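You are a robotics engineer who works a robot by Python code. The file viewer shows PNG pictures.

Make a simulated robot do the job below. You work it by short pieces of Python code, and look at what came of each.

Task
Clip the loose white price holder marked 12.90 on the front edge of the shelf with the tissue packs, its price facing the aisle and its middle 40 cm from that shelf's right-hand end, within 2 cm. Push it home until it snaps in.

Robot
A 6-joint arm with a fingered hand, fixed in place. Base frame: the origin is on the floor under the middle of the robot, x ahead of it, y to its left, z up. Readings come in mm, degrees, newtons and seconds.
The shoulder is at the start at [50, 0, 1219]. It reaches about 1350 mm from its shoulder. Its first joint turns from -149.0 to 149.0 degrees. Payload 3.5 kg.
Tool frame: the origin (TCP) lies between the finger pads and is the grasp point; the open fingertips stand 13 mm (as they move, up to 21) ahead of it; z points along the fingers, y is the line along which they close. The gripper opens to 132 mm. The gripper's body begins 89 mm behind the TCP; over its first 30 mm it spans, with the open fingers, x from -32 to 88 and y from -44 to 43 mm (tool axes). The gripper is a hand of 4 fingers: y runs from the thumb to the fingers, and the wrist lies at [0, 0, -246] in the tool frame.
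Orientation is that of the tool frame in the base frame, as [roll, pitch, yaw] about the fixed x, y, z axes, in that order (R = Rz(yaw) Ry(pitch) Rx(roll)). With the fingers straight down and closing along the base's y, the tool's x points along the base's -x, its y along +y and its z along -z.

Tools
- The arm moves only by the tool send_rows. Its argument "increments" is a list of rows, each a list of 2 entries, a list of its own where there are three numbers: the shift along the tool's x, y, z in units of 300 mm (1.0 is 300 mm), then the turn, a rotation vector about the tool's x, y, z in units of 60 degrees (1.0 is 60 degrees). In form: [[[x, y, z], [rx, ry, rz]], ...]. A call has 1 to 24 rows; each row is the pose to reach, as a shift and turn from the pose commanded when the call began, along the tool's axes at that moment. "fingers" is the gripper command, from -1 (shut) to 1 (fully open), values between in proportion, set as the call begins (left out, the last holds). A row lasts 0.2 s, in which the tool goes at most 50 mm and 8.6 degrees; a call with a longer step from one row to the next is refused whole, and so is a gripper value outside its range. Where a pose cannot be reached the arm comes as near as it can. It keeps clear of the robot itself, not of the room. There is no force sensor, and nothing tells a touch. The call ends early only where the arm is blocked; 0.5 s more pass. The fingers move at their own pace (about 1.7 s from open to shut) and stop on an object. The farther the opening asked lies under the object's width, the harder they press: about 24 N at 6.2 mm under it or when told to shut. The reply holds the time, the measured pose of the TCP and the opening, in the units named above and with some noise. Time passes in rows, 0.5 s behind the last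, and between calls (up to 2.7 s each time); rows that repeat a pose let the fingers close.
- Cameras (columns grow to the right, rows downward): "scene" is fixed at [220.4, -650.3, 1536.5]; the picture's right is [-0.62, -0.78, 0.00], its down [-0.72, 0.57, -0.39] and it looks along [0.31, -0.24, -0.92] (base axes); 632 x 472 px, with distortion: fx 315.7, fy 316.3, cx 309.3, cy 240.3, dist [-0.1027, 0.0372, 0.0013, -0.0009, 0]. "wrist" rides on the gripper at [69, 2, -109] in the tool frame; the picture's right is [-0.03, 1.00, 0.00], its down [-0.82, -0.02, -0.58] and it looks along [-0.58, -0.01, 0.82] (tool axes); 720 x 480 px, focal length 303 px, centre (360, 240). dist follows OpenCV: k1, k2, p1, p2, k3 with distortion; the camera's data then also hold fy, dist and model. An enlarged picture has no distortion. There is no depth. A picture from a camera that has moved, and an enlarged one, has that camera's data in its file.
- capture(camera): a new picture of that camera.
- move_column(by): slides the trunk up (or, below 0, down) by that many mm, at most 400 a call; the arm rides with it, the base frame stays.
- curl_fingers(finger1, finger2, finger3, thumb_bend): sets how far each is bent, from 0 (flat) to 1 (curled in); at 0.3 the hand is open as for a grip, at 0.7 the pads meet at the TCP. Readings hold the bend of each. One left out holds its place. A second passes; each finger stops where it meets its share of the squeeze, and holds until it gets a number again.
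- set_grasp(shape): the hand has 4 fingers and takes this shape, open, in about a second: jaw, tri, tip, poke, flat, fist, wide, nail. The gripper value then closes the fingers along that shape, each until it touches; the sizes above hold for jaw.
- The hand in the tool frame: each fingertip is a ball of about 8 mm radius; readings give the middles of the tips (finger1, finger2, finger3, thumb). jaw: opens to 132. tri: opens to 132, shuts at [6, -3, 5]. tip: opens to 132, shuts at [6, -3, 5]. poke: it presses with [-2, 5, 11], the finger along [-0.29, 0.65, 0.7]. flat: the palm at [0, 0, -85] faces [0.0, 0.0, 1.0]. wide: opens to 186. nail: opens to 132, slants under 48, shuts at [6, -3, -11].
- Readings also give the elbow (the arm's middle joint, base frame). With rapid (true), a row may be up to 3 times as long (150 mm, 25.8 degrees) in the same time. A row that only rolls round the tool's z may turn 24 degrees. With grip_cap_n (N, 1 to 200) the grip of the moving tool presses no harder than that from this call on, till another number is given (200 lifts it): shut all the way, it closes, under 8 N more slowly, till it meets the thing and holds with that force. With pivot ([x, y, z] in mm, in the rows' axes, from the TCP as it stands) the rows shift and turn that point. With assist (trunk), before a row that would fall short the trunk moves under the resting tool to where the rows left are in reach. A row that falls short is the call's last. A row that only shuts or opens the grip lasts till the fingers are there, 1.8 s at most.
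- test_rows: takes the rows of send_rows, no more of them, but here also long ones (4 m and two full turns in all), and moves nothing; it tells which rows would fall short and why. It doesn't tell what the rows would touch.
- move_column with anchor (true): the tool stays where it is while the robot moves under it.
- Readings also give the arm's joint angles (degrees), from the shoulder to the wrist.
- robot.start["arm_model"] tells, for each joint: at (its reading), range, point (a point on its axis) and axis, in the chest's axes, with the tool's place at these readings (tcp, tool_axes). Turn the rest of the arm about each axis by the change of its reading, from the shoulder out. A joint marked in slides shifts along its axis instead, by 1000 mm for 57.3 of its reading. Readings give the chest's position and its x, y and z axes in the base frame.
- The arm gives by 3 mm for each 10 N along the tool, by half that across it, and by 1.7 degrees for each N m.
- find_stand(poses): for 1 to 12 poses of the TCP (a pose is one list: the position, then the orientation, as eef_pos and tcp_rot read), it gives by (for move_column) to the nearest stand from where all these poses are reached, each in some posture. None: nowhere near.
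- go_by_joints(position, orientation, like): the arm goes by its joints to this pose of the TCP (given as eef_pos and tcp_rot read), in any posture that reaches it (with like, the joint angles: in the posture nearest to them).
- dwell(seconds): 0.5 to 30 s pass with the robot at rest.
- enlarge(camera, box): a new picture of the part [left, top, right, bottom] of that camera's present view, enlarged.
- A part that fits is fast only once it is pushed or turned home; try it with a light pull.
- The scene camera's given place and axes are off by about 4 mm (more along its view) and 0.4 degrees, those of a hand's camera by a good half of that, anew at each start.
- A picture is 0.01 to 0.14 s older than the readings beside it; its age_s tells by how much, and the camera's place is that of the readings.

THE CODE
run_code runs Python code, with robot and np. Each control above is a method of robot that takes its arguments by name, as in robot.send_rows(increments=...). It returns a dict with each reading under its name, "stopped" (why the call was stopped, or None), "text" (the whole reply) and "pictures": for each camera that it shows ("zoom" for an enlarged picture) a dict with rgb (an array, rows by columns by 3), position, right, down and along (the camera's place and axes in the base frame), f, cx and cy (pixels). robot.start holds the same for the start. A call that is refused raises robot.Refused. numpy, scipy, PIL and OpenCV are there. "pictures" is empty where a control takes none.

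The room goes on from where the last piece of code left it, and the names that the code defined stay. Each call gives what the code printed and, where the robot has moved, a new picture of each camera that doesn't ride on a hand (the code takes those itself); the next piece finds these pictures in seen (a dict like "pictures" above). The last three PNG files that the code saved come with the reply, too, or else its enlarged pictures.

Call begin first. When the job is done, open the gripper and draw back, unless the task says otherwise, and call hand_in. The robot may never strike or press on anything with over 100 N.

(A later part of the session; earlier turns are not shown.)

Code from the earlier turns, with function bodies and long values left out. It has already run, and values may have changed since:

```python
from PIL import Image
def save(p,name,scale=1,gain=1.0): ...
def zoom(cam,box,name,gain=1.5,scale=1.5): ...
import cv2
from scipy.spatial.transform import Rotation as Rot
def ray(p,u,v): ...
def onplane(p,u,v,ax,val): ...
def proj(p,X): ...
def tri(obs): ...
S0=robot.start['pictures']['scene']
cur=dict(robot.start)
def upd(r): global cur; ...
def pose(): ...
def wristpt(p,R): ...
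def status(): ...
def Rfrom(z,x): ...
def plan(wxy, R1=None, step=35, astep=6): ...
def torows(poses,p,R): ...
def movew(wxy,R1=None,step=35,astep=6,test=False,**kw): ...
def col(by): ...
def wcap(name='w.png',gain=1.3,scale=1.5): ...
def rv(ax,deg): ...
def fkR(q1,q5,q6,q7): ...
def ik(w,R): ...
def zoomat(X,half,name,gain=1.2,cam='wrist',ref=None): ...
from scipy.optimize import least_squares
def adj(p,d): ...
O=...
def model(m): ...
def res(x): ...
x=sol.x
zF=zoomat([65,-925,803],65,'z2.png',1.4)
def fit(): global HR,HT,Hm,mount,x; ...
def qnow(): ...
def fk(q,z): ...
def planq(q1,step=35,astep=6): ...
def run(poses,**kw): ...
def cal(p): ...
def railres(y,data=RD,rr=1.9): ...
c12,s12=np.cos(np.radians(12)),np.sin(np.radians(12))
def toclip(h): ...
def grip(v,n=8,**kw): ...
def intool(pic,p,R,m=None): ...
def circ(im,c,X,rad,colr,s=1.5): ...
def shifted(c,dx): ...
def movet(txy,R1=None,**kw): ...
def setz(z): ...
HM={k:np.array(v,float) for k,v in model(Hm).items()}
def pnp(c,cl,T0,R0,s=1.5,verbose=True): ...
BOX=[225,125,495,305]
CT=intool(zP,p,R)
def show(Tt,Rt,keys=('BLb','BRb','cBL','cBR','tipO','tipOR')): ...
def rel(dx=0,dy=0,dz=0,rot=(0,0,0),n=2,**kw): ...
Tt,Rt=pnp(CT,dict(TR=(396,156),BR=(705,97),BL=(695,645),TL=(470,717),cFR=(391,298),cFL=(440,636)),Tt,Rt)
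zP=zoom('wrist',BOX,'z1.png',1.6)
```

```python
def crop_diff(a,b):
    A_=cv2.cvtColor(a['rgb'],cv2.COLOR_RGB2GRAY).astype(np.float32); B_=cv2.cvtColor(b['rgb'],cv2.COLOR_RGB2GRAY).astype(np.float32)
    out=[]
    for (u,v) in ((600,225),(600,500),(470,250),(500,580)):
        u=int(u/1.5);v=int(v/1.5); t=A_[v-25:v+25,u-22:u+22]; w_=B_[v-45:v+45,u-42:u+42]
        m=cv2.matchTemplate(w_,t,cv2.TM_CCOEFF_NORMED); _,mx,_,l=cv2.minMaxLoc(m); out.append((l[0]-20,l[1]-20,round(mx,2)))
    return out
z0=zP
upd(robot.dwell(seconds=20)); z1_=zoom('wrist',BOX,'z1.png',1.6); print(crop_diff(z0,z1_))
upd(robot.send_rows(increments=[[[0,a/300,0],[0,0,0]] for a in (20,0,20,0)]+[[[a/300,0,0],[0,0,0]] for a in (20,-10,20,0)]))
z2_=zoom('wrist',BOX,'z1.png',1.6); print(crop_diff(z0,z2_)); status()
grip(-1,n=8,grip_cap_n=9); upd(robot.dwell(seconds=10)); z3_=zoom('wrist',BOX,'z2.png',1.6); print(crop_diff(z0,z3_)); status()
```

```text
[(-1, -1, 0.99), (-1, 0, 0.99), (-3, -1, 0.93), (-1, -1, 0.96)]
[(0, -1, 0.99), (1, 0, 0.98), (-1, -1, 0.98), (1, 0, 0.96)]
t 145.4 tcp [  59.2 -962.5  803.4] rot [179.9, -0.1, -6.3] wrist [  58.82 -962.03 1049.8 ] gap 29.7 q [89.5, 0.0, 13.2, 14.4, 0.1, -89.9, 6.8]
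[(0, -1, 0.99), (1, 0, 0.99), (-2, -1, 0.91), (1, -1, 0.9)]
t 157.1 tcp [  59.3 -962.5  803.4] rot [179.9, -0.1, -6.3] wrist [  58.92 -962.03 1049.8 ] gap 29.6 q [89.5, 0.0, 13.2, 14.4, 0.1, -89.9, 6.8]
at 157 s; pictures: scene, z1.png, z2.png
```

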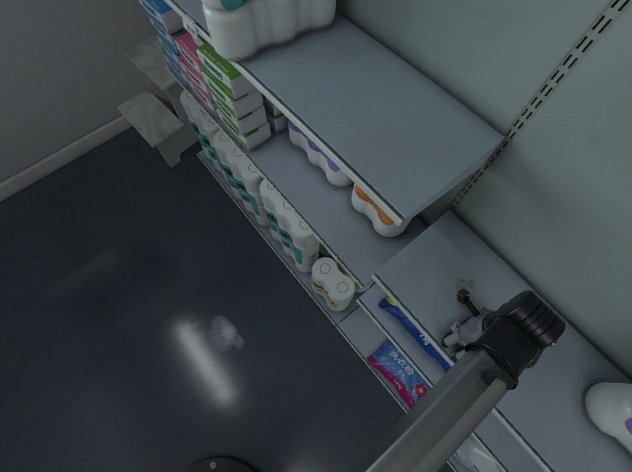

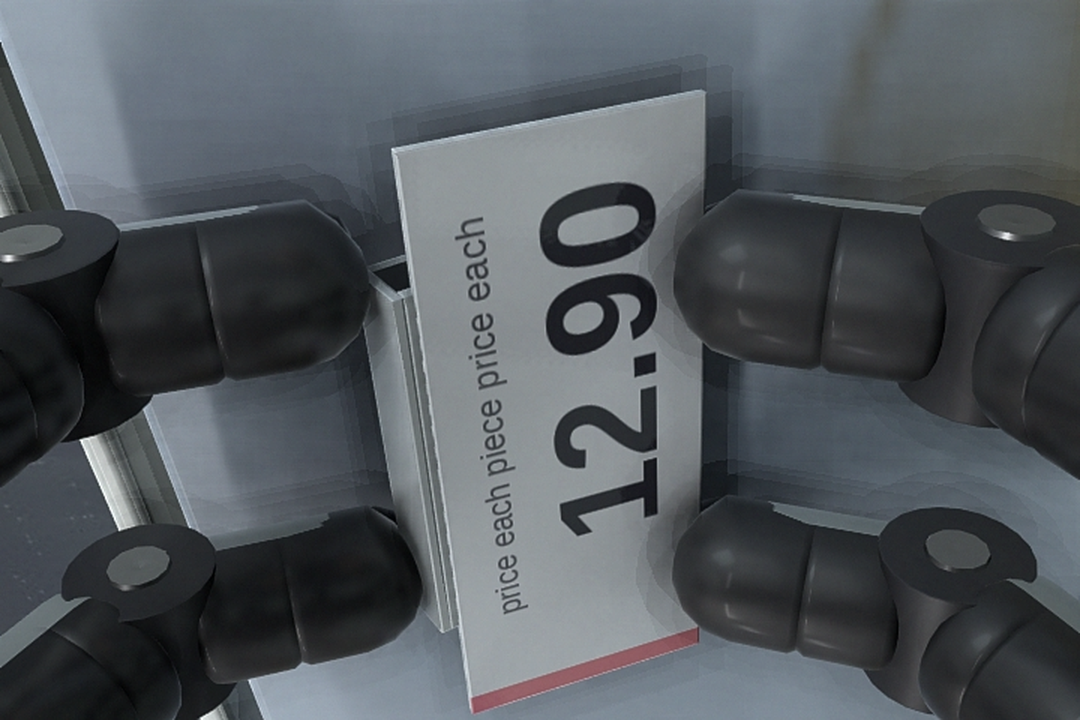

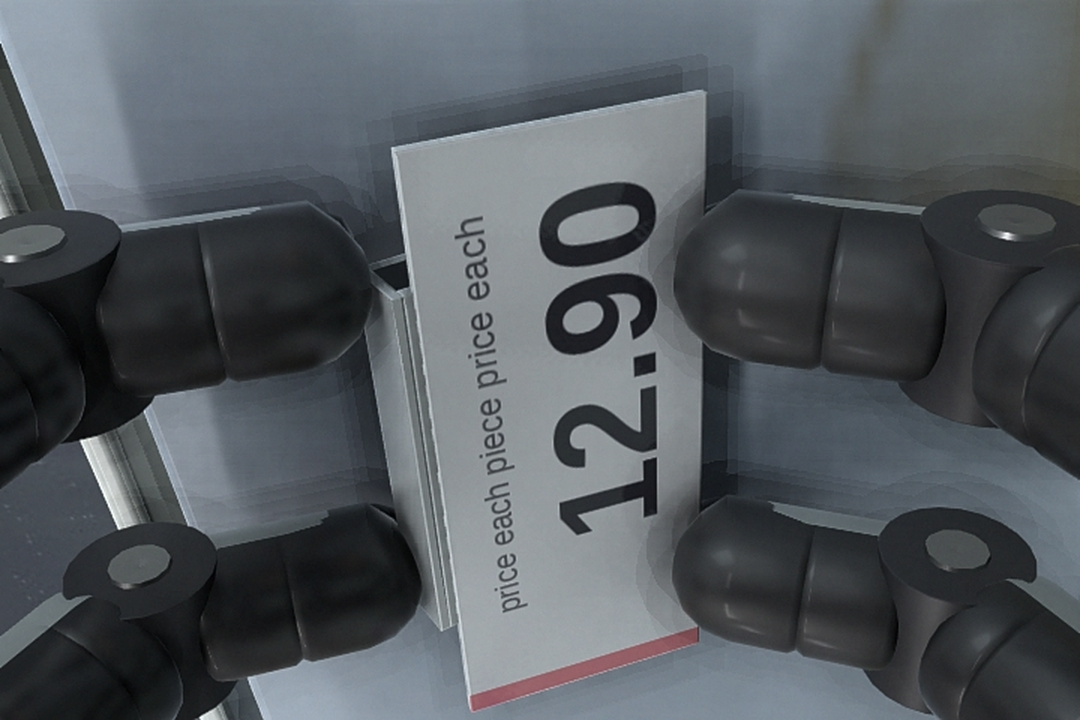

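```python
Tt,Rt=pnp(CT,dict(TR=(397,152),BR=(705,94),BL=(699,641),TL=(473,711),cFR=(392,295),cFL=(443,631)),Tt,Rt); show(Tt,Rt)
RH=np.column_stack([[-1,0,0],[0,-s12,c12],[0,c12,s12]])
Rf=RH@Rt.T; print(Rf)
# holder origin when seated: clip gap middle F=-4.72 over rail middle; inner top U=0.8 on rail top
RAILY,RAILZ,XT=-906.0,660.0,703.0
Hs=np.array([XT,RAILY+4.72,RAILZ-0.8]); pf=Hs-Rf@Tt; wf=wristpt(pf,Rf); print(Hs,pf,wf,ik(wf,Rf))
col(80); status()
q=ik(wf+[-100,150,0],Rf)[0]; print(q,qnow())
q_mid=qnow().copy(); q_mid[1]=640
for qq in (q_mid,):
    ps=planq(qq); T=np.array([b[0] for b in ps]); print(len(ps),T.min(0),T.max(0))
```

```text
pnp rms 1.2569702555817597 sd [0.14 0.05 0.25 0.3  0.21 0.09]
BLb [-33.52  18.74  -1.49]
BRb [36.44 15.9  -0.81]
cBL [-20.9  -15.93  -6.17]
cBR [ 21.14 -17.63  -5.76]
tipO [-20.6   -7.39  -0.84]
tipOR [21.44 -9.1  -0.43]
euler [-160.08   -0.56   -2.32]
[[-1.    0.04 -0.01]
 [ 0.03  0.53 -0.85]
 [-0.03 -0.85 -0.53]]
[ 703.   -901.28  659.2 ] [ 703.75 -906.33  643.87] [ 706.15 -697.21  774.15] [array([  46.67,  958.43,  -48.11,  -52.36, -116.74]), array([ 46.67, 958.43, 131.89,  52.36,  63.26])]
t 158.6 tcp [  58.9 -962.2  883.1] rot [179.9, -0.1, -6.3] wrist [  58.52 -961.73 1129.5 ] gap 29.6 q [89.5, 0.0, 13.2, 14.4, 0.1, -89.9, 6.8]
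[  44.46  781.28  -49.2   -54.02 -114.91] [ 89.4  961.78   0.09 -89.89   6.9 ]
10 [  55.55 -930.02  883.1 ] [  58.56 -640.44  883.1 ]
at 159 s; pictures: scene
```

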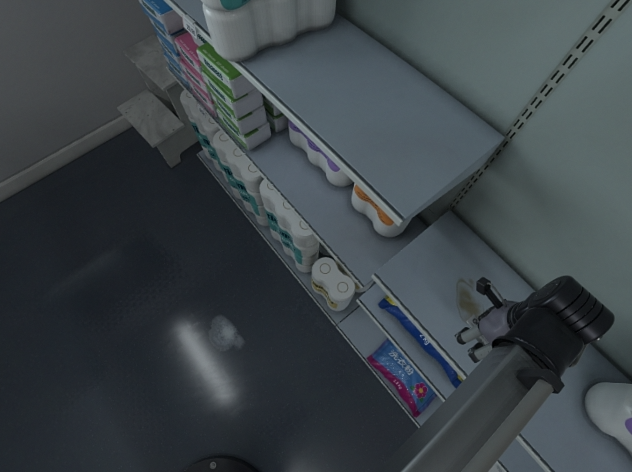

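```python
q=ik([60,-760],Rf)[0]; print(q)
ps=planq(q,step=20,astep=5); T=np.array([b[0] for b in ps]); print(len(ps),T.min(0),T.max(0))
run(ps); status()
z4_=zoom('wrist',BOX,'z2.png',1.3); print(crop_diff(z3_,z4_))
zS=zoomat(pose()[0],35,'z3.png',1.6,cam='scene')
```

```text
[  89.13  760.09   -2.45  -31.95 -175.14]
39 [  56.43 -981.65  883.19] [  58.75 -963.42  999.22]
t 168.0 tcp [  59.4 -968.5  999.8] rot [-121.7, 1.3, 177.2] wrist [  66.71 -758.97 1129.24] gap 29.3 q [88.8, 0.0, 7.5, 8.5, -5.2, -31.9, -172.3]
[(-2, 0, 0.99), (0, -1, 0.99), (-1, -1, 0.99), (-1, -1, 0.91)]
at 168 s; pictures: scene, z2.png, z3.png
```

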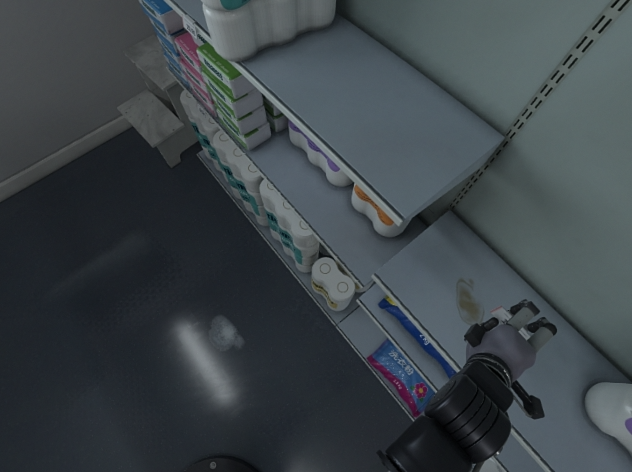

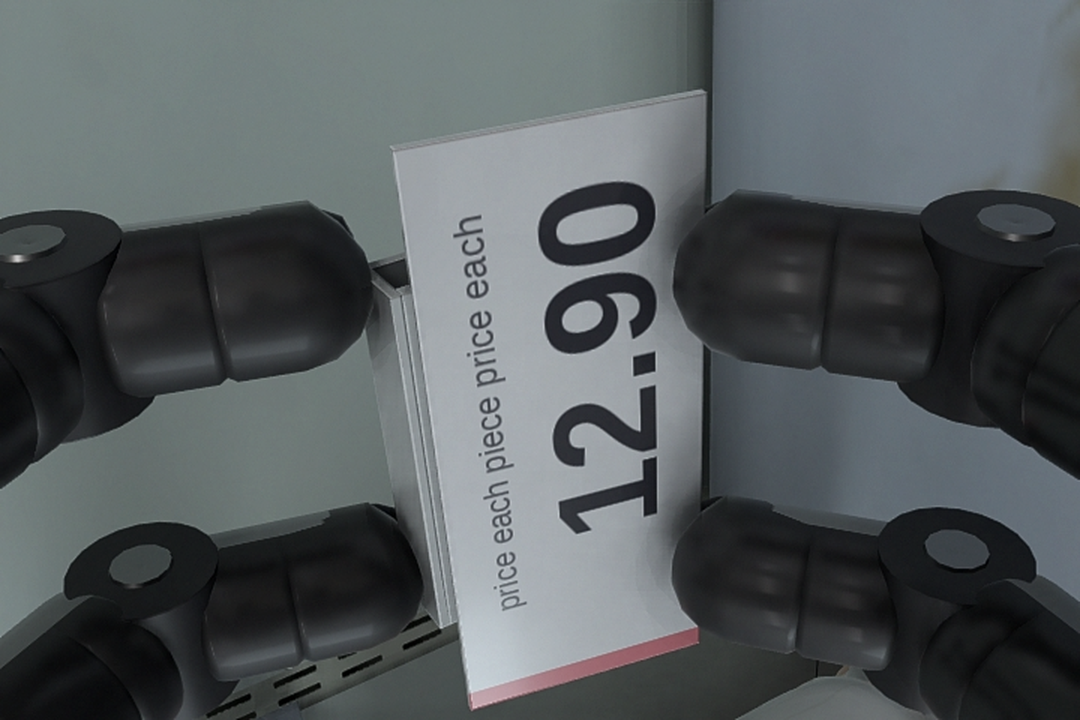

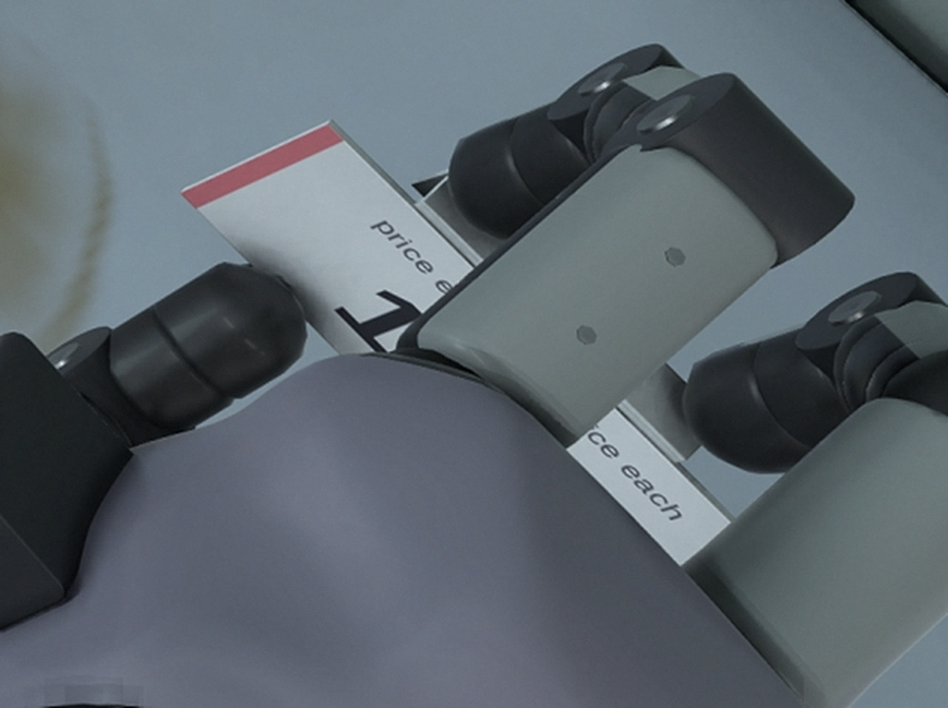

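```python
for tgt in ([160,-540],[700,-580]):
    q=ik(tgt,Rf)[0]; ps=planq(q,step=25,astep=5); T=np.array([b[0] for b in ps]); print(q,len(ps),T.min(0),T.max(0))
    run(ps); status()
col(-300); status()
z5_=zoom('wrist',BOX,'z2.png',1.3); print(crop_diff(z4_,z5_))
W9=wcap()
```

```text
[  78.33  551.39  -18.91  -33.98 -155.57] 11 [  71.59 -948.99  998.32] [ 157.6  -749.13  999.39]
t: 169.8
eef_pos: [123.5, -838.7, 999.4]
tcp_rot: [-122.2, 1.7, 178.5]
finger_gap: 29.3
shape: nail
bend: [0.68, 0.67, 0.67, 0.49]
fingertips: [[17.6, 21.1, -10.8], [-18.0, 22.3, -10.3], [-18.2, -22.2, -11.7], [17.4, -23.6, -10.5]]
joint angles: [83.1, 0.0, 4.0, 4.9, -11.4, -32.9, -164.7]
elbow: [115.5, -532.6, 1132.3]
out of reach, approached as far as the arm can: row 7 (row 7: the arm can't take that pose from this posture; short by 11.0 mm and 0.0 degrees)
joints allow a turn about the tool's z of: [330.0, 0.0]
trunk travel left (down, up): [-795.0, 175.0]
chest position: [-0.1, 1.0, 1130.2]
chest axes: [[1.0, 0.0, 0.0], [0.0, 1.0, 0.0001], [0.0, -0.0001, 1.0]]
t 169.8 tcp [ 123.5 -838.7  999.4] rot [-122.2, 1.7, 178.5] wrist [ 125.06 -630.17 1130.64] gap 29.3 q [83.1, 0.0, 4.0, 4.9, -11.4, -32.9, -164.7]
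[  41.68  872.27  -50.46  -56.15 -112.72] 27 [ 142.96 -866.71  982.49] [ 697.6  -789.13 1000.36]
t 176.3 tcp [ 696.6 -786.4  999.8] rot [-122.1, 1.7, 178.5] wrist [ 698.18 -577.64 1130.68] gap 29.2 q [41.7, 0.0, 10.7, 11.5, -50.2, -56.0, -112.9]
t 180.1 tcp [ 694.9 -786.3  700.4] rot [-122.0, 1.9, 178.6] wrist [ 695.68 -577.3   830.9 ] gap 29.2 q [41.7, 0.0, 10.7, 11.5, -50.3, -55.8, -112.8]
[(-1, 0, 1.0), (-1, 0, 0.98), (0, 0, 0.92), (0, -1, 0.9)]
at 180 s; pictures: scene, z2.png, w.png
```

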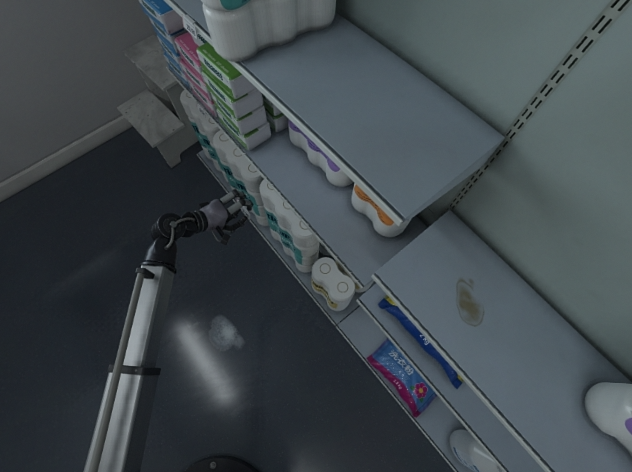

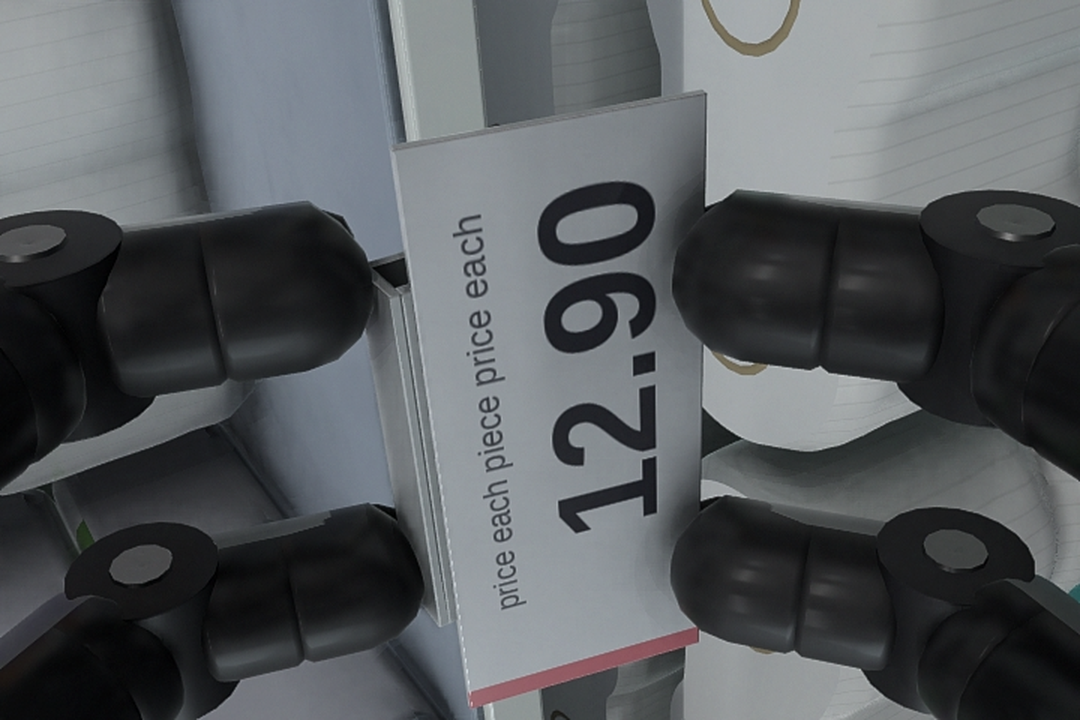

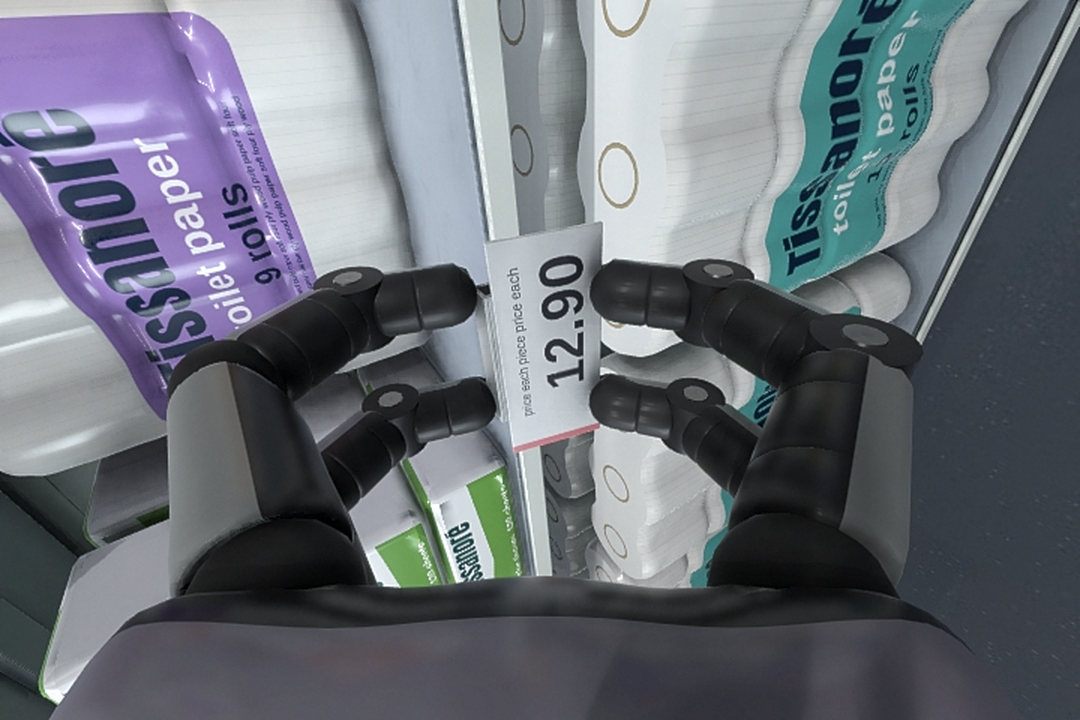

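```python
Tt,Rt=pnp(CT,dict(TR=(397,151),BR=(706,94),BL=(698,641),TL=(471,706),cFR=(391,294),cFL=(442,626)),Tt,Rt); show(Tt,Rt)
Rf=RH@Rt.T; pf=Hs-Rf@Tt; print(pf)
movet(pf+[0,30,0],Rf,step=20); status()
setz(pf[2]+24); status()
movet(pf,Rf,step=8); status()
zP=zoom('wrist',BOX,'z1.png',1.3)
Wp=wcap()
zS=zoomat(Hs+[0,0,10],18,'z3.png',1.6,cam='scene')
```

```text
pnp rms 1.0225007316152543 sd [0.14 0.05 0.25 0.31 0.21 0.09]
BLb [-33.57  18.7   -1.22]
BRb [36.4  16.02 -0.95]
cBL [-20.9  -16.02  -5.32]
cBR [ 21.15 -17.63  -5.15]
tipO [-20.59  -7.38  -0.15]
tipOR [21.46 -8.99  0.01]
euler [-161.2    -0.22   -2.19]
[ 703.75 -906.02  644.14]
t 181.7 tcp [ 705.1 -876.1  704.2] rot [-120.6, 1.8, 178.6] wrist [ 706.34 -663.98  829.57] gap 29.2 q [45.3, 0.0, 12.6, 13.4, -50.2, -52.5, -114.8]
t 182.8 tcp [ 706.5 -876.7  668.7] rot [-120.6, 1.8, 178.6] wrist [ 707.74 -664.58  794.07] gap 29.2 q [45.3, 0.0, 12.6, 13.4, -50.2, -52.5, -114.7]
t 183.8 tcp [ 702.4 -907.2  667.4] rot [-120.7, 1.9, 178.6] wrist [ 703.41 -695.29  793.13] gap 29.2 q [46.7, 0.0, 13.2, 13.9, -49.3, -51.5, -116.0]
at 184 s; pictures: scene, z1.png, w.png, z3.png
```

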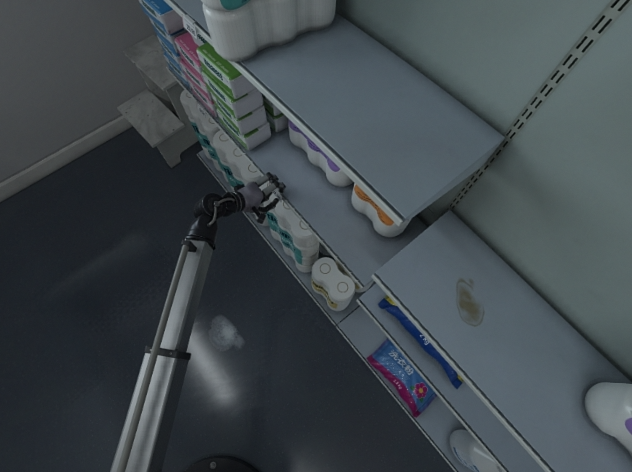

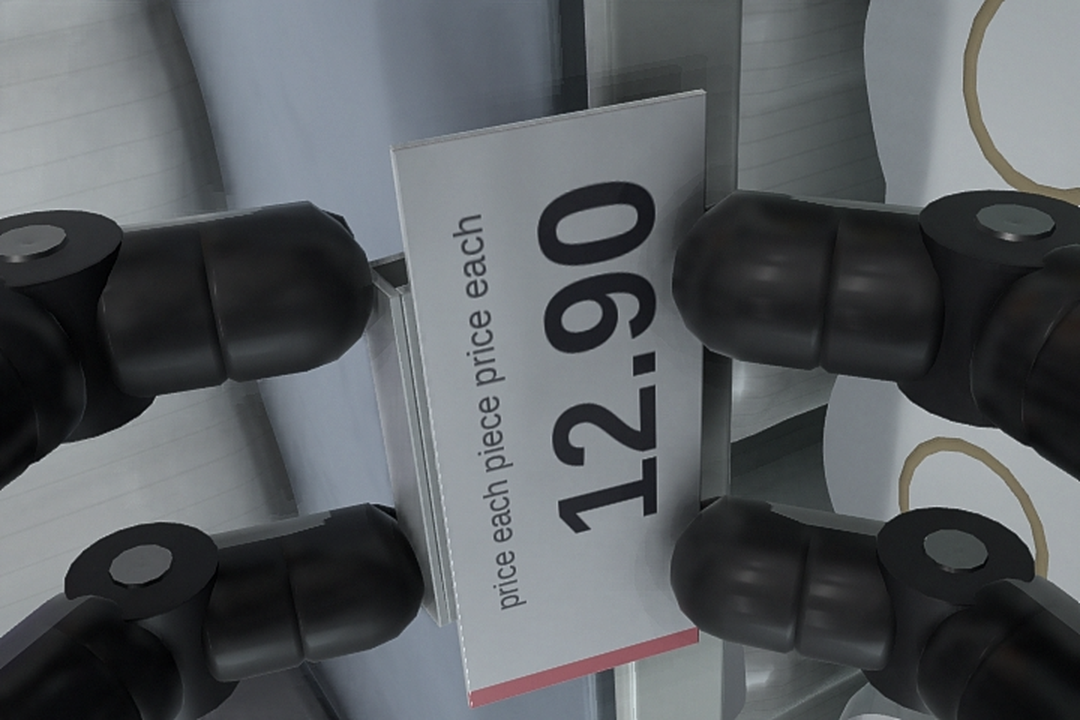

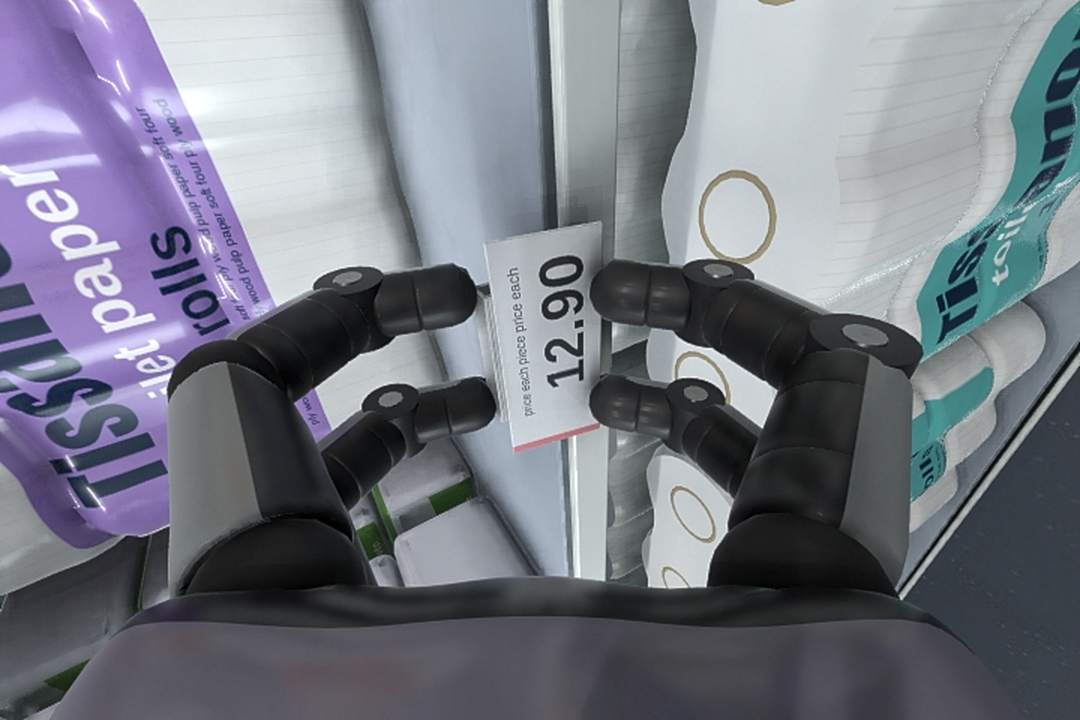

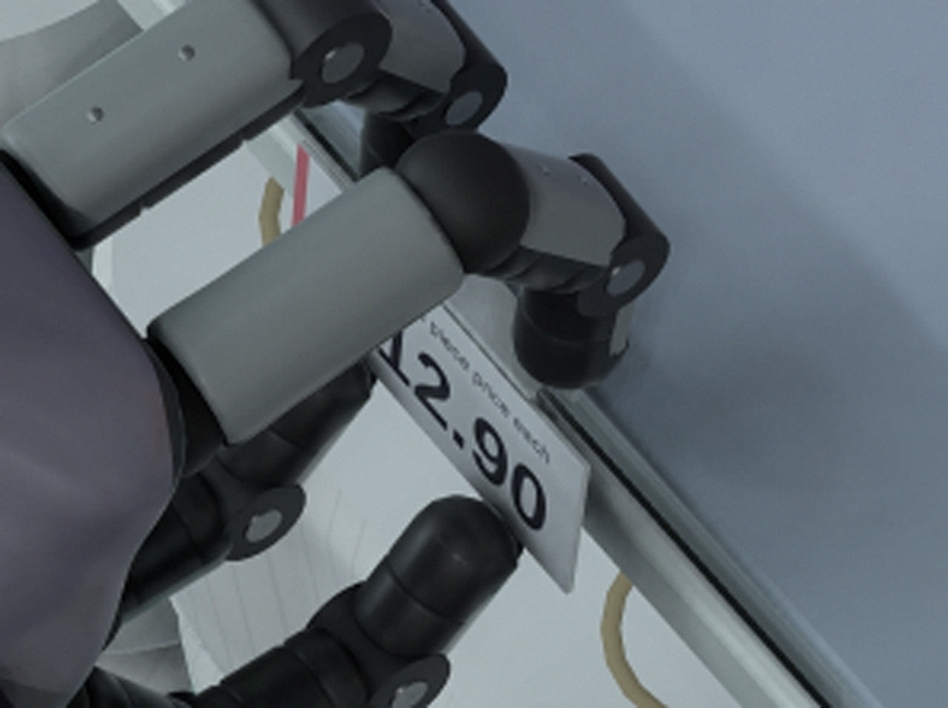

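```python
from scipy.ndimage import map_coordinates, gaussian_filter
RAIL=dict(yf=-903.7,T=4.55,zt=660.3,zb=642.6,r=1.9)
def gray(p): 
    if 'g' not in p: p['g']=gaussian_filter(p['rgb'].astype(float).mean(2),0.7)
    return p['g']
def railpt(c,xx,which):
    r_=RAIL['r']
    cen=np.array([xx,RAIL['yf']-RAIL['T']+r_,RAIL['zt']-r_]) if which=='top' else np.array([xx,RAIL['yf']-r_,RAIL['zb']+r_])
    d=cen-c['position']; n=np.array([0,d[2],-d[1]]); n/=np.linalg.norm(n); n*=np.sign(n[2])
    return cen+n*r_*(1 if which=='top' else -1)
def edgefind(pic,uv,t,rng,pol=0,hw=4):
    g=gray(pic); t=t/np.linalg.norm(t); n=np.array([-t[1],t[0]])
    s_=np.arange(-rng,rng+.01,0.25); a_=np.arange(-hw,hw+.1)
    P_=uv[None,None]+s_[:,None,None]*n+a_[None,:,None]*t
    if P_.min()<0 or P_[...,0].max()>g.shape[1]-1 or P_[...,1].max()>g.shape[0]-1: return None
    pr=map_coordinates(g,[P_[...,1]-0.0,P_[...,0]-0.0],order=3,prefilter=False).mean(1); d=np.gradient(pr)*4
    sc=np.abs(d) if pol==0 else d*pol
    i=int(np.argmax(sc))
    if i in(0,len(sc)-1): return None
    off=(sc[i-1]-sc[i+1])/(2*(sc[i-1]-2*sc[i]+sc[i+1]))
    return uv+(s_[i]+off*0.25)*n,n,sc[i]
def snap():
    D={}; p,R=pose(); D['p'],D['R']=p,R
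    D['wa']=robot.enlarge(camera='wrist',box=[285,0,465,120])['pictures']['zoom']
    D['wb']=robot.enlarge(camera='wrist',box=[285,110,465,230])['pictures']['zoom']
    D['wc']=robot.enlarge(camera='wrist',box=[285,260,465,380])['pictures']['zoom']
    u,v=proj(S0,[703,-903,662])
    D['s']=robot.enlarge(camera='scene',box=[int(u-30),int(v-22),int(u+30),int(v+23)])['pictures']['zoom']
    return D
D0=snap()
def draw(pic,c,gain=1.4,s=1.5,H=None,extra=()):
    im=cv2.resize(np.clip(pic['rgb']*gain,0,255).astype(np.uint8),None,fx=s,fy=s,interpolation=cv2.INTER_CUBIC)
    def pt(uv,colr,rad=1.5): 
        q=(np.array(uv)+0.5)*s-0.5
        if np.all(np.abs(q)<5000): cv2.circle(im,(int(round(q[0]*8)),int(round(q[1]*8))),int(rad*8),colr,1,cv2.LINE_AA,3)
    for xx in np.arange(560,900,4):
        for wh in('top','bot'): pt(proj(c,railpt(c,xx,wh)),(255,0,0))
    if H is not None:
        for k in HM: pt(proj(c,H[0]+H[1]@HM[k]),(0,255,0),2.5)
    for uv in extra: pt(uv,(255,255,0),1)
    return im
p,R=pose(); H=(p+R@Tt,R@Rt)
ims=[draw(D0[k],cal(D0[k]),H=H) for k in('wa','wb','wc')]
Image.fromarray(np.vstack([i[:,330:830] for i in ims])).save('o.png')
sm=x[26:].reshape(-1,6)[1]
Image.fromarray(draw(D0['s'],adj(D0['s'],sm),H=H,gain=1.7,s=2)).save('o2.png'); print(D0['s']['f'],D0['wa']['f'],H[0])
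```

```text
3273.6 1210.8 [ 701.63 -902.43  682.45]
at 184 s; pictures: o2.png
```

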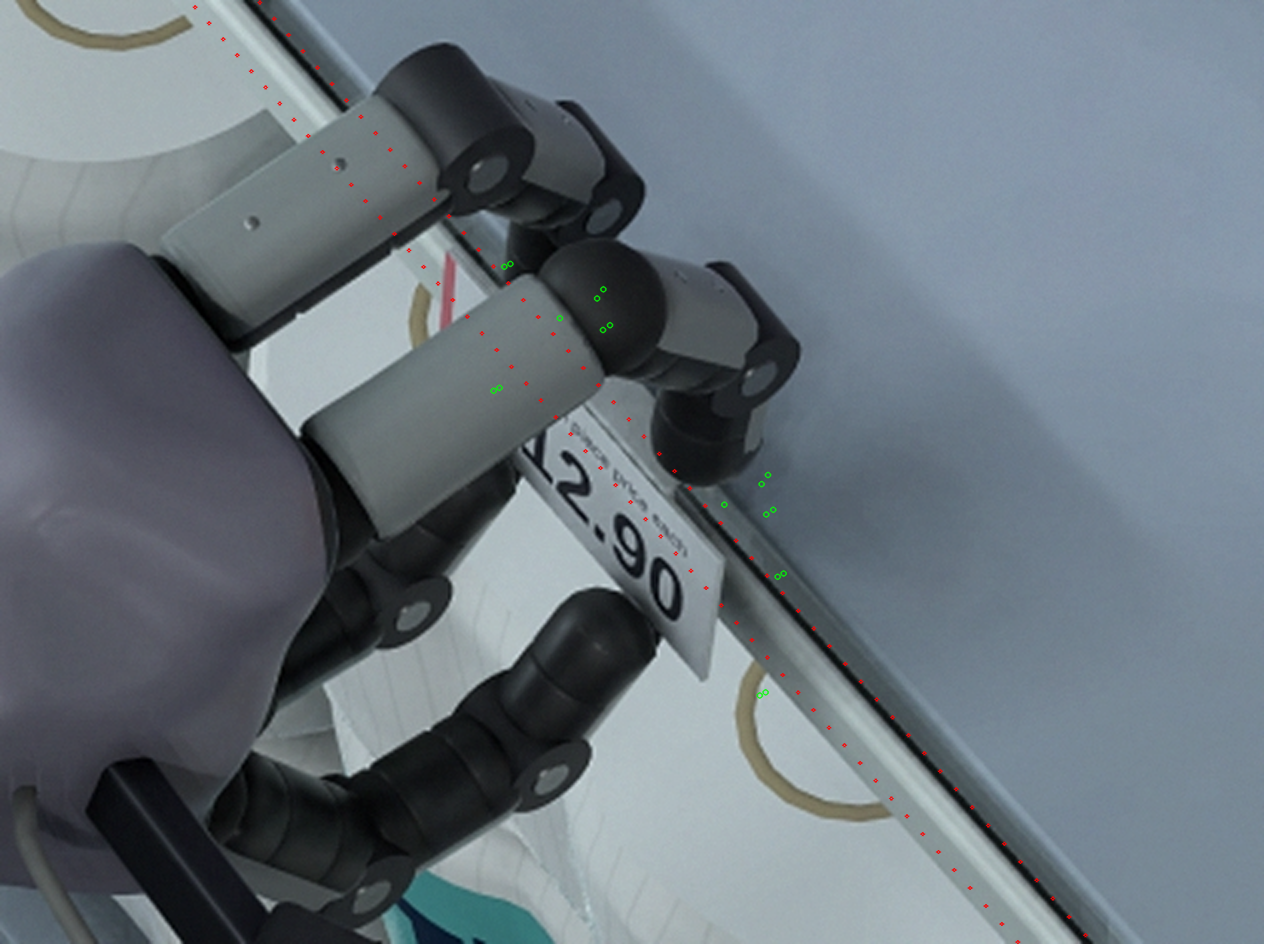

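```python
Image.fromarray(ims[0]).save('a.png');Image.fromarray(ims[1]).save('b.png');Image.fromarray(ims[2]).save('c.png')
```

```text
at 184 s; pictures: a.png, b.png, c.png
```

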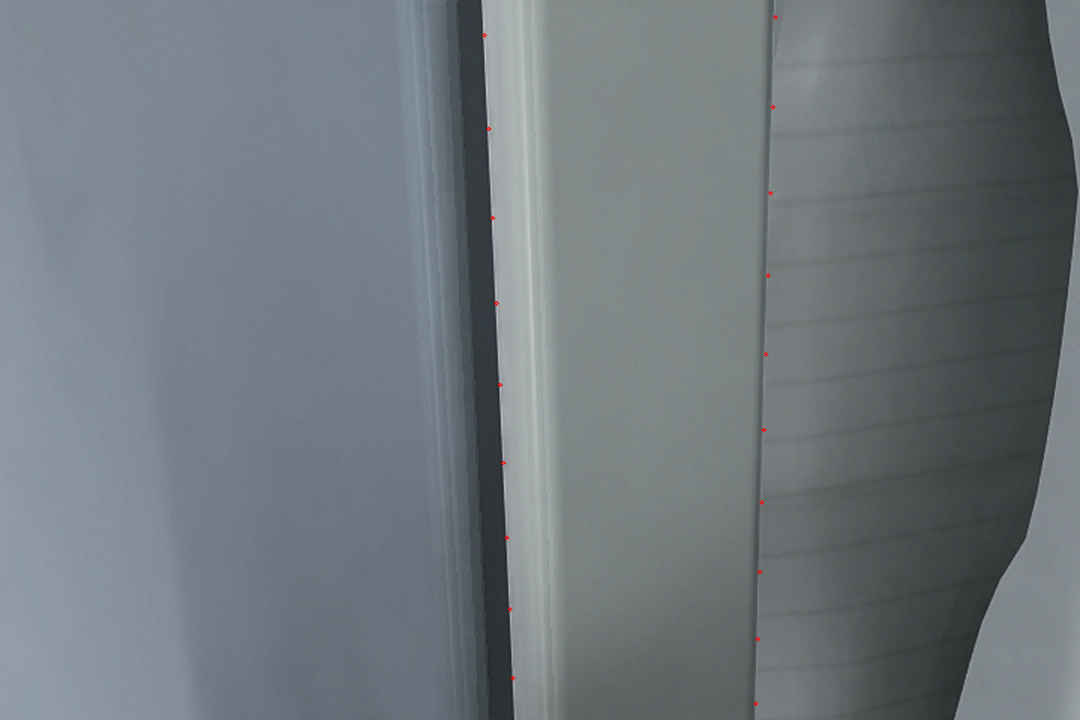

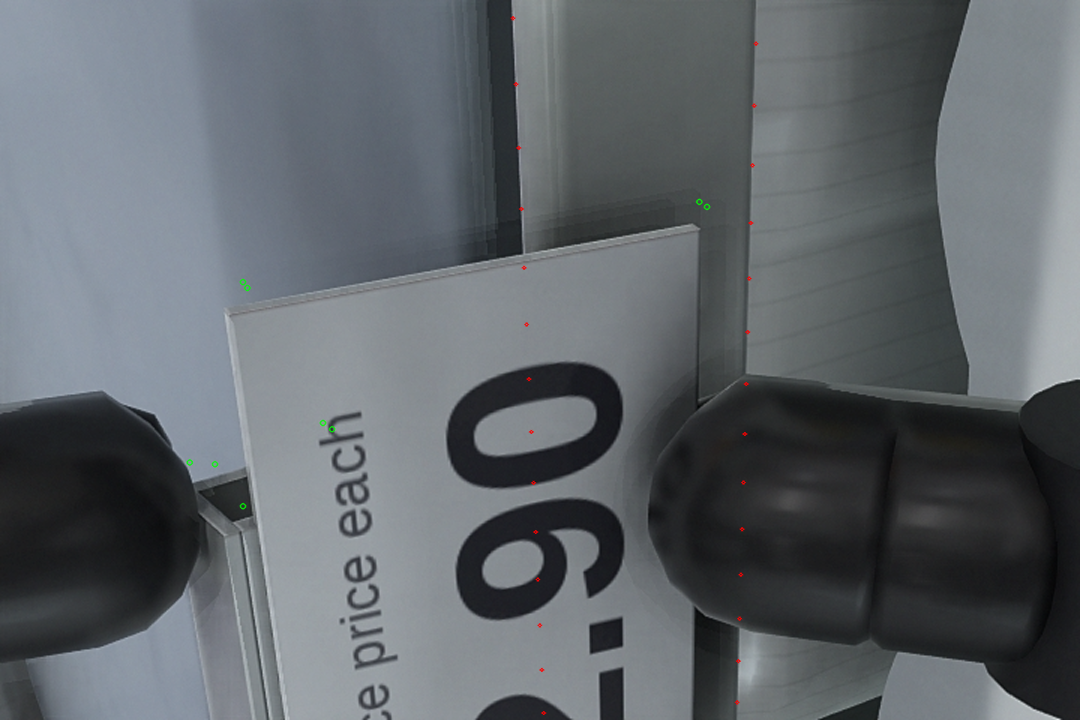

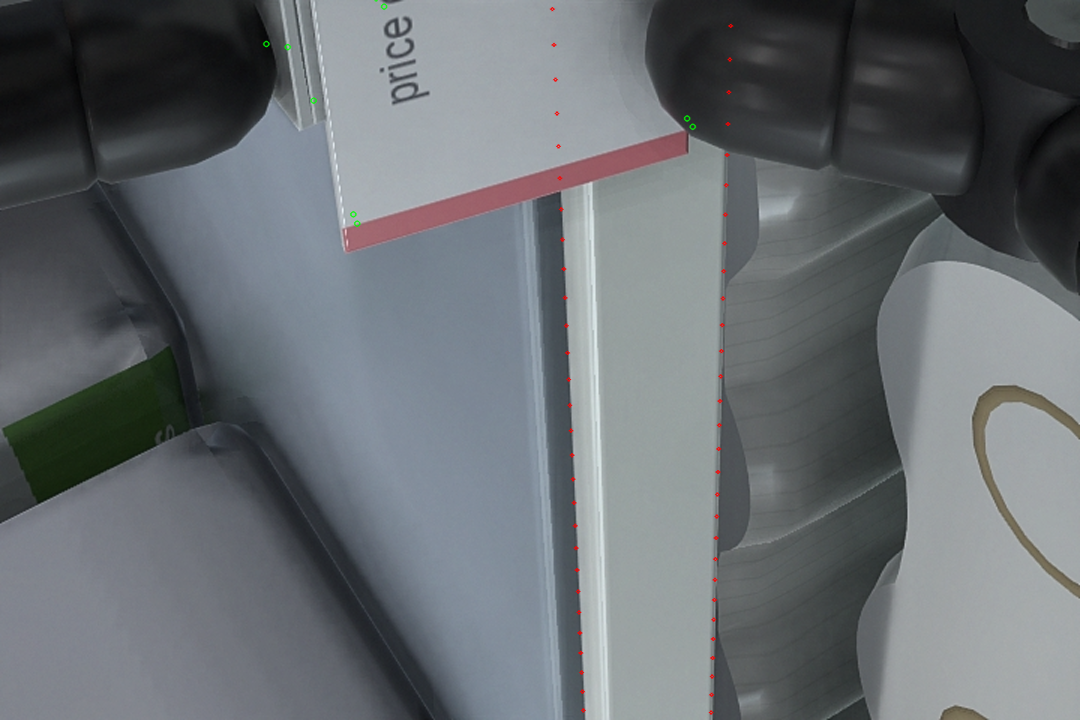

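```python
print(CT['position'],intool(D0['wa'],D0['p'],D0['R'])['position'])
def railmeas(pic,c,xs,rng=5,pols=(1,0)):
    out=[]
    for wh in('top','bot'):
        for xx in xs:
            uv=proj(c,railpt(c,xx,wh)); t=proj(c,railpt(c,xx+1,wh))-uv
            other=proj(c,railpt(c,xx,'bot' if wh=='top' else 'top'))-uv
            if np.array([-t[1],t[0]])@other<0: t=-t
            e=edgefind(pic,uv,t,rng if wh=='top' else min(rng,3),pol=1 if wh=='top' else 0)
            if e is not None and e[2]>(3 if wh=='top' else 1.5): out.append((wh,xx,e[0],e[1]))
    return out
def joint(D,clicks,H0,wd0=np.zeros(6),sd0=None,verbose=True,usebot=0.3,iters=2):
    sd0=sm if sd0 is None else sd0
    y=np.r_[H0[0],0,0,0,wd0,sd0]
    XS=dict(wa=np.arange(590,660,4),wb=np.arange(645,662,2),wc=np.arange(752,880,6),s=np.r_[np.arange(600,660,3),np.arange(790,815,3)])
    def cam(k,y): return adj(D[k],y[12:18]) if k=='s' else adj(D[k],mount+y[6:12])
    for it in range(iters):
        ms={k:railmeas(D[k],cam(k,y),XS[k],rng=9 if it==0 else 3) for k in XS}
        ms['s']=[m for m in ms['s'] if m[0]=='top']
        def f(y):
            out=[]; Rr=H0[1]@Rot.from_rotvec(np.radians(y[3:6])).as_matrix()
            for k in XS:
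                c=cam(k,y)
                for wh,xx,uv,n in ms[k]: out.append((proj(c,railpt(c,xx,wh))-uv)@n/(1.0 if wh=='top' else 1.0/usebot))
                for nm,(uv,s_) in clicks.get(k,{}).items(): out+=list((proj(c,y[:3]+Rr@HM[nm])-((np.array(uv)+0.5)/s_-0.5))/(0.7 if k!='s' else 1.0))
            out+=list(y[6:12]/[.7,.7,.7,.2,.2,.2])+list((y[12:18]-sm)/[3,3,3,.3,.3,.3])
            return np.array(out)
        so=least_squares(f,y,loss='soft_l1'); y=so.x
    Rr=H0[1]@Rot.from_rotvec(np.radians(y[3:6])).as_matrix()
    if verbose:
        print('cost',so.cost,len(so.fun),'wd',y[6:12],'sd',y[12:18]); print('sd',np.sqrt(np.diag(np.linalg.inv(so.jac.T@so.jac)))[:6])
        report(y[:3],Rr)
    return (y[:3],Rr),y,{k:cam(k,y) for k in XS},ms
def report(T,Rr):
    ym=RAIL['yf']-RAIL['T']/2
    def cl(X,F,U): return T+Rr@np.array([X,U*c12-F*s12,F*c12+U*s12])
    for X in(-21,21):
        m=cl(X,-4.72,-7.5); print('end',X,'mouth y offset %.2f'%(m[1]-ym),'back tip above rail %.2f'%(cl(X,-7.5,-8.03)[2]-RAIL['zt']),'front tip %.2f'%(cl(X,-1.92,-7)[2]-RAIL['zt']),'to seat %.2f'%(cl(X,-4.72,0.8)[2]-RAIL['zt']))
    print('x',T[0],'rot err (base xyz)',np.degrees(Rot.from_matrix(Rr@RH.T).as_rotvec()))
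WC={'wb':dict(TR=((233,317),1.5),TRb=((226,311),1.5),BR=((699,231),1.5),BRb=((692,225),1.5),cFR=((224,536),1.5)),
    'wc':dict(TL=((348,252),1.5),BL=((686,153),1.5),cFL=((301,131),1.5))}
H1,y1,cs,ms=joint(D0,WC,H)
SC=dict(TR=((722,561),2),BR=((703,681),2),TL=((449,252),2))
H1,y1,cs,ms=joint(D0,dict(WC,s=SC),H1)
Image.fromarray(draw(D0['s'],cs['s'],H=H1,gain=1.7,s=2,extra=[m[2] for m in ms['s']])).save('o2.png')
Image.fromarray(draw(D0['wb'],cs['wb'],H=H1,extra=[m[2] for m in ms['wb']])).save('b.png')
```

```text
[  74.36    2.28 -114.31] [  73.49    1.37 -116.53]
cost 7.513570782181118 111 wd [ 0.01  0.16 -0.24 -0.04 -0.01  0.08] sd [-1.38 -0.35 -0.05  0.01 -0.05  0.55]
sd [0.82 0.49 0.29 0.29 0.23 0.1 ]
end -21 mouth y offset 1.01 back tip above rail 16.47 front tip 17.48 to seat 25.29
end 21 mouth y offset 1.30 back tip above rail 16.44 front tip 17.45 to seat 25.26
x 702.25918758756 rot err (base xyz) [-0.19 -0.03 -0.4 ]
cost 14.538271198954291 115 wd [ 0.35  0.76 -1.84 -0.12 -0.16 -0.03] sd [ 0.08  0.2  -0.13 -0.17  0.05  0.58]
sd [1.53 0.28 0.19 0.29 0.23 0.1 ]
end -21 mouth y offset 2.64 back tip above rail 17.44 front tip 18.43 to seat 26.25
end 21 mouth y offset 2.95 back tip above rail 17.42 front tip 18.41 to seat 26.23
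x 701.9095750934011 rot err (base xyz) [-0.37 -0.03 -0.42]
at 184 s; pictures: o2.png, b.png
```

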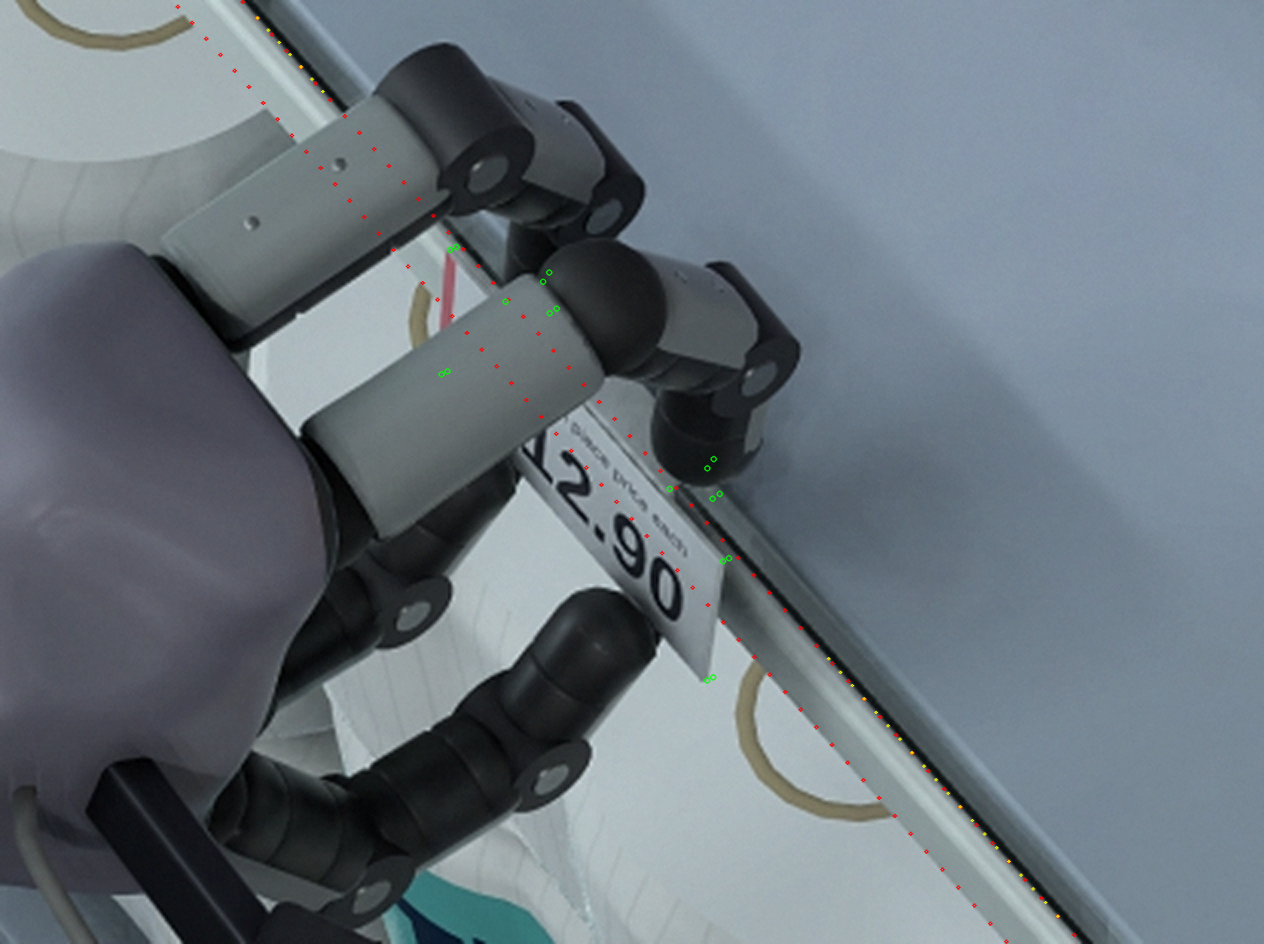

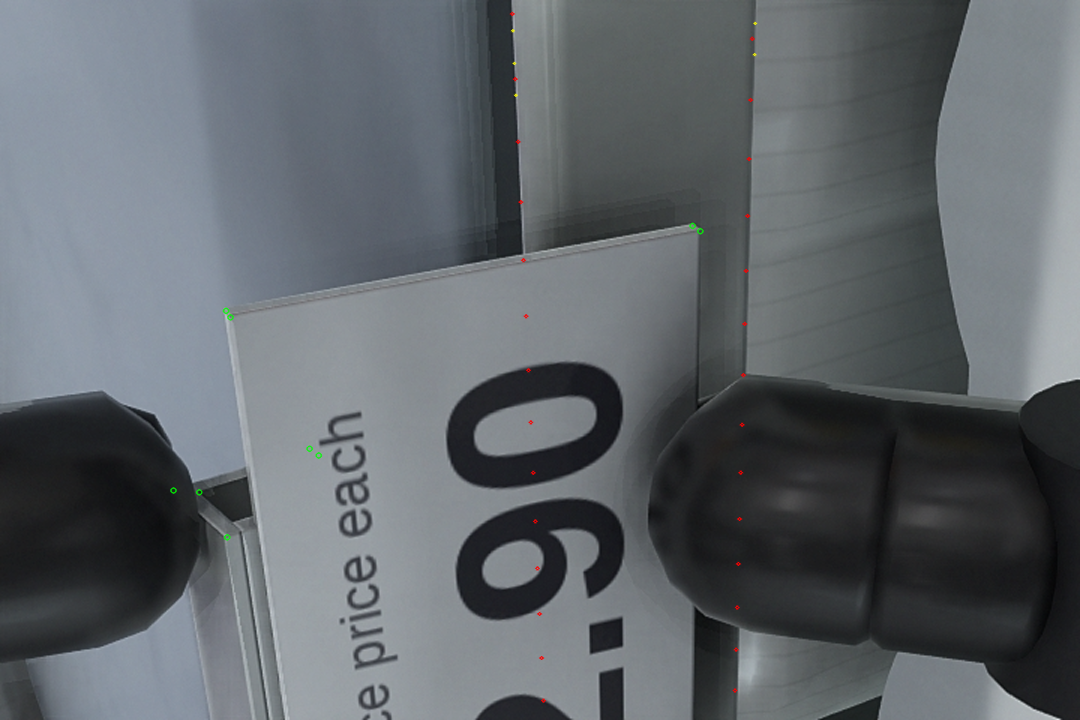

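```python
RES=0.1; GX,GY=np.meshgrid(np.arange(-35,35,RES),np.arange(0,-30,-RES))
Hh=cv2.getPerspectiveTransform(np.float32([HM[k][:2] for k in('TL','TR','BR','BL')]),np.float32([(np.array(O['zF'][k])+0.5)/1.5-0.5 for k in('TL','TR','BR','BL')]))
uv=cv2.perspectiveTransform(np.dstack([GX,GY]).astype(np.float32),Hh)
TEX=cv2.remap(gray(zF).astype(np.float32),uv[...,0],uv[...,1],cv2.INTER_CUBIC)
def projm(c,X):
    X=X-c['position']; d=X@c['along']; return np.stack([c['cx']+c['f']*(X@c['right'])/d,c['cy']+c['f']*(X@c['down'])/d],-1)
def rect(pic,c,H):
    X=H[0]+GX[...,None]*H[1][:,0]+GY[...,None]*H[1][:,1]; uv=projm(c,X).astype(np.float32)
    return cv2.remap(gray(pic).astype(np.float32),uv[...,0],uv[...,1],cv2.INTER_CUBIC,borderValue=0),uv
a_,_=rect(D0['s'],cs['s'],H1); b_,_=rect(D0['wb'],cs['wb'],H1)
Image.fromarray(np.clip(np.vstack([TEX,a_,b_])*1.6,0,255).astype(np.uint8)).save('a.png')
```

```text
at 184 s; pictures: a.png
```

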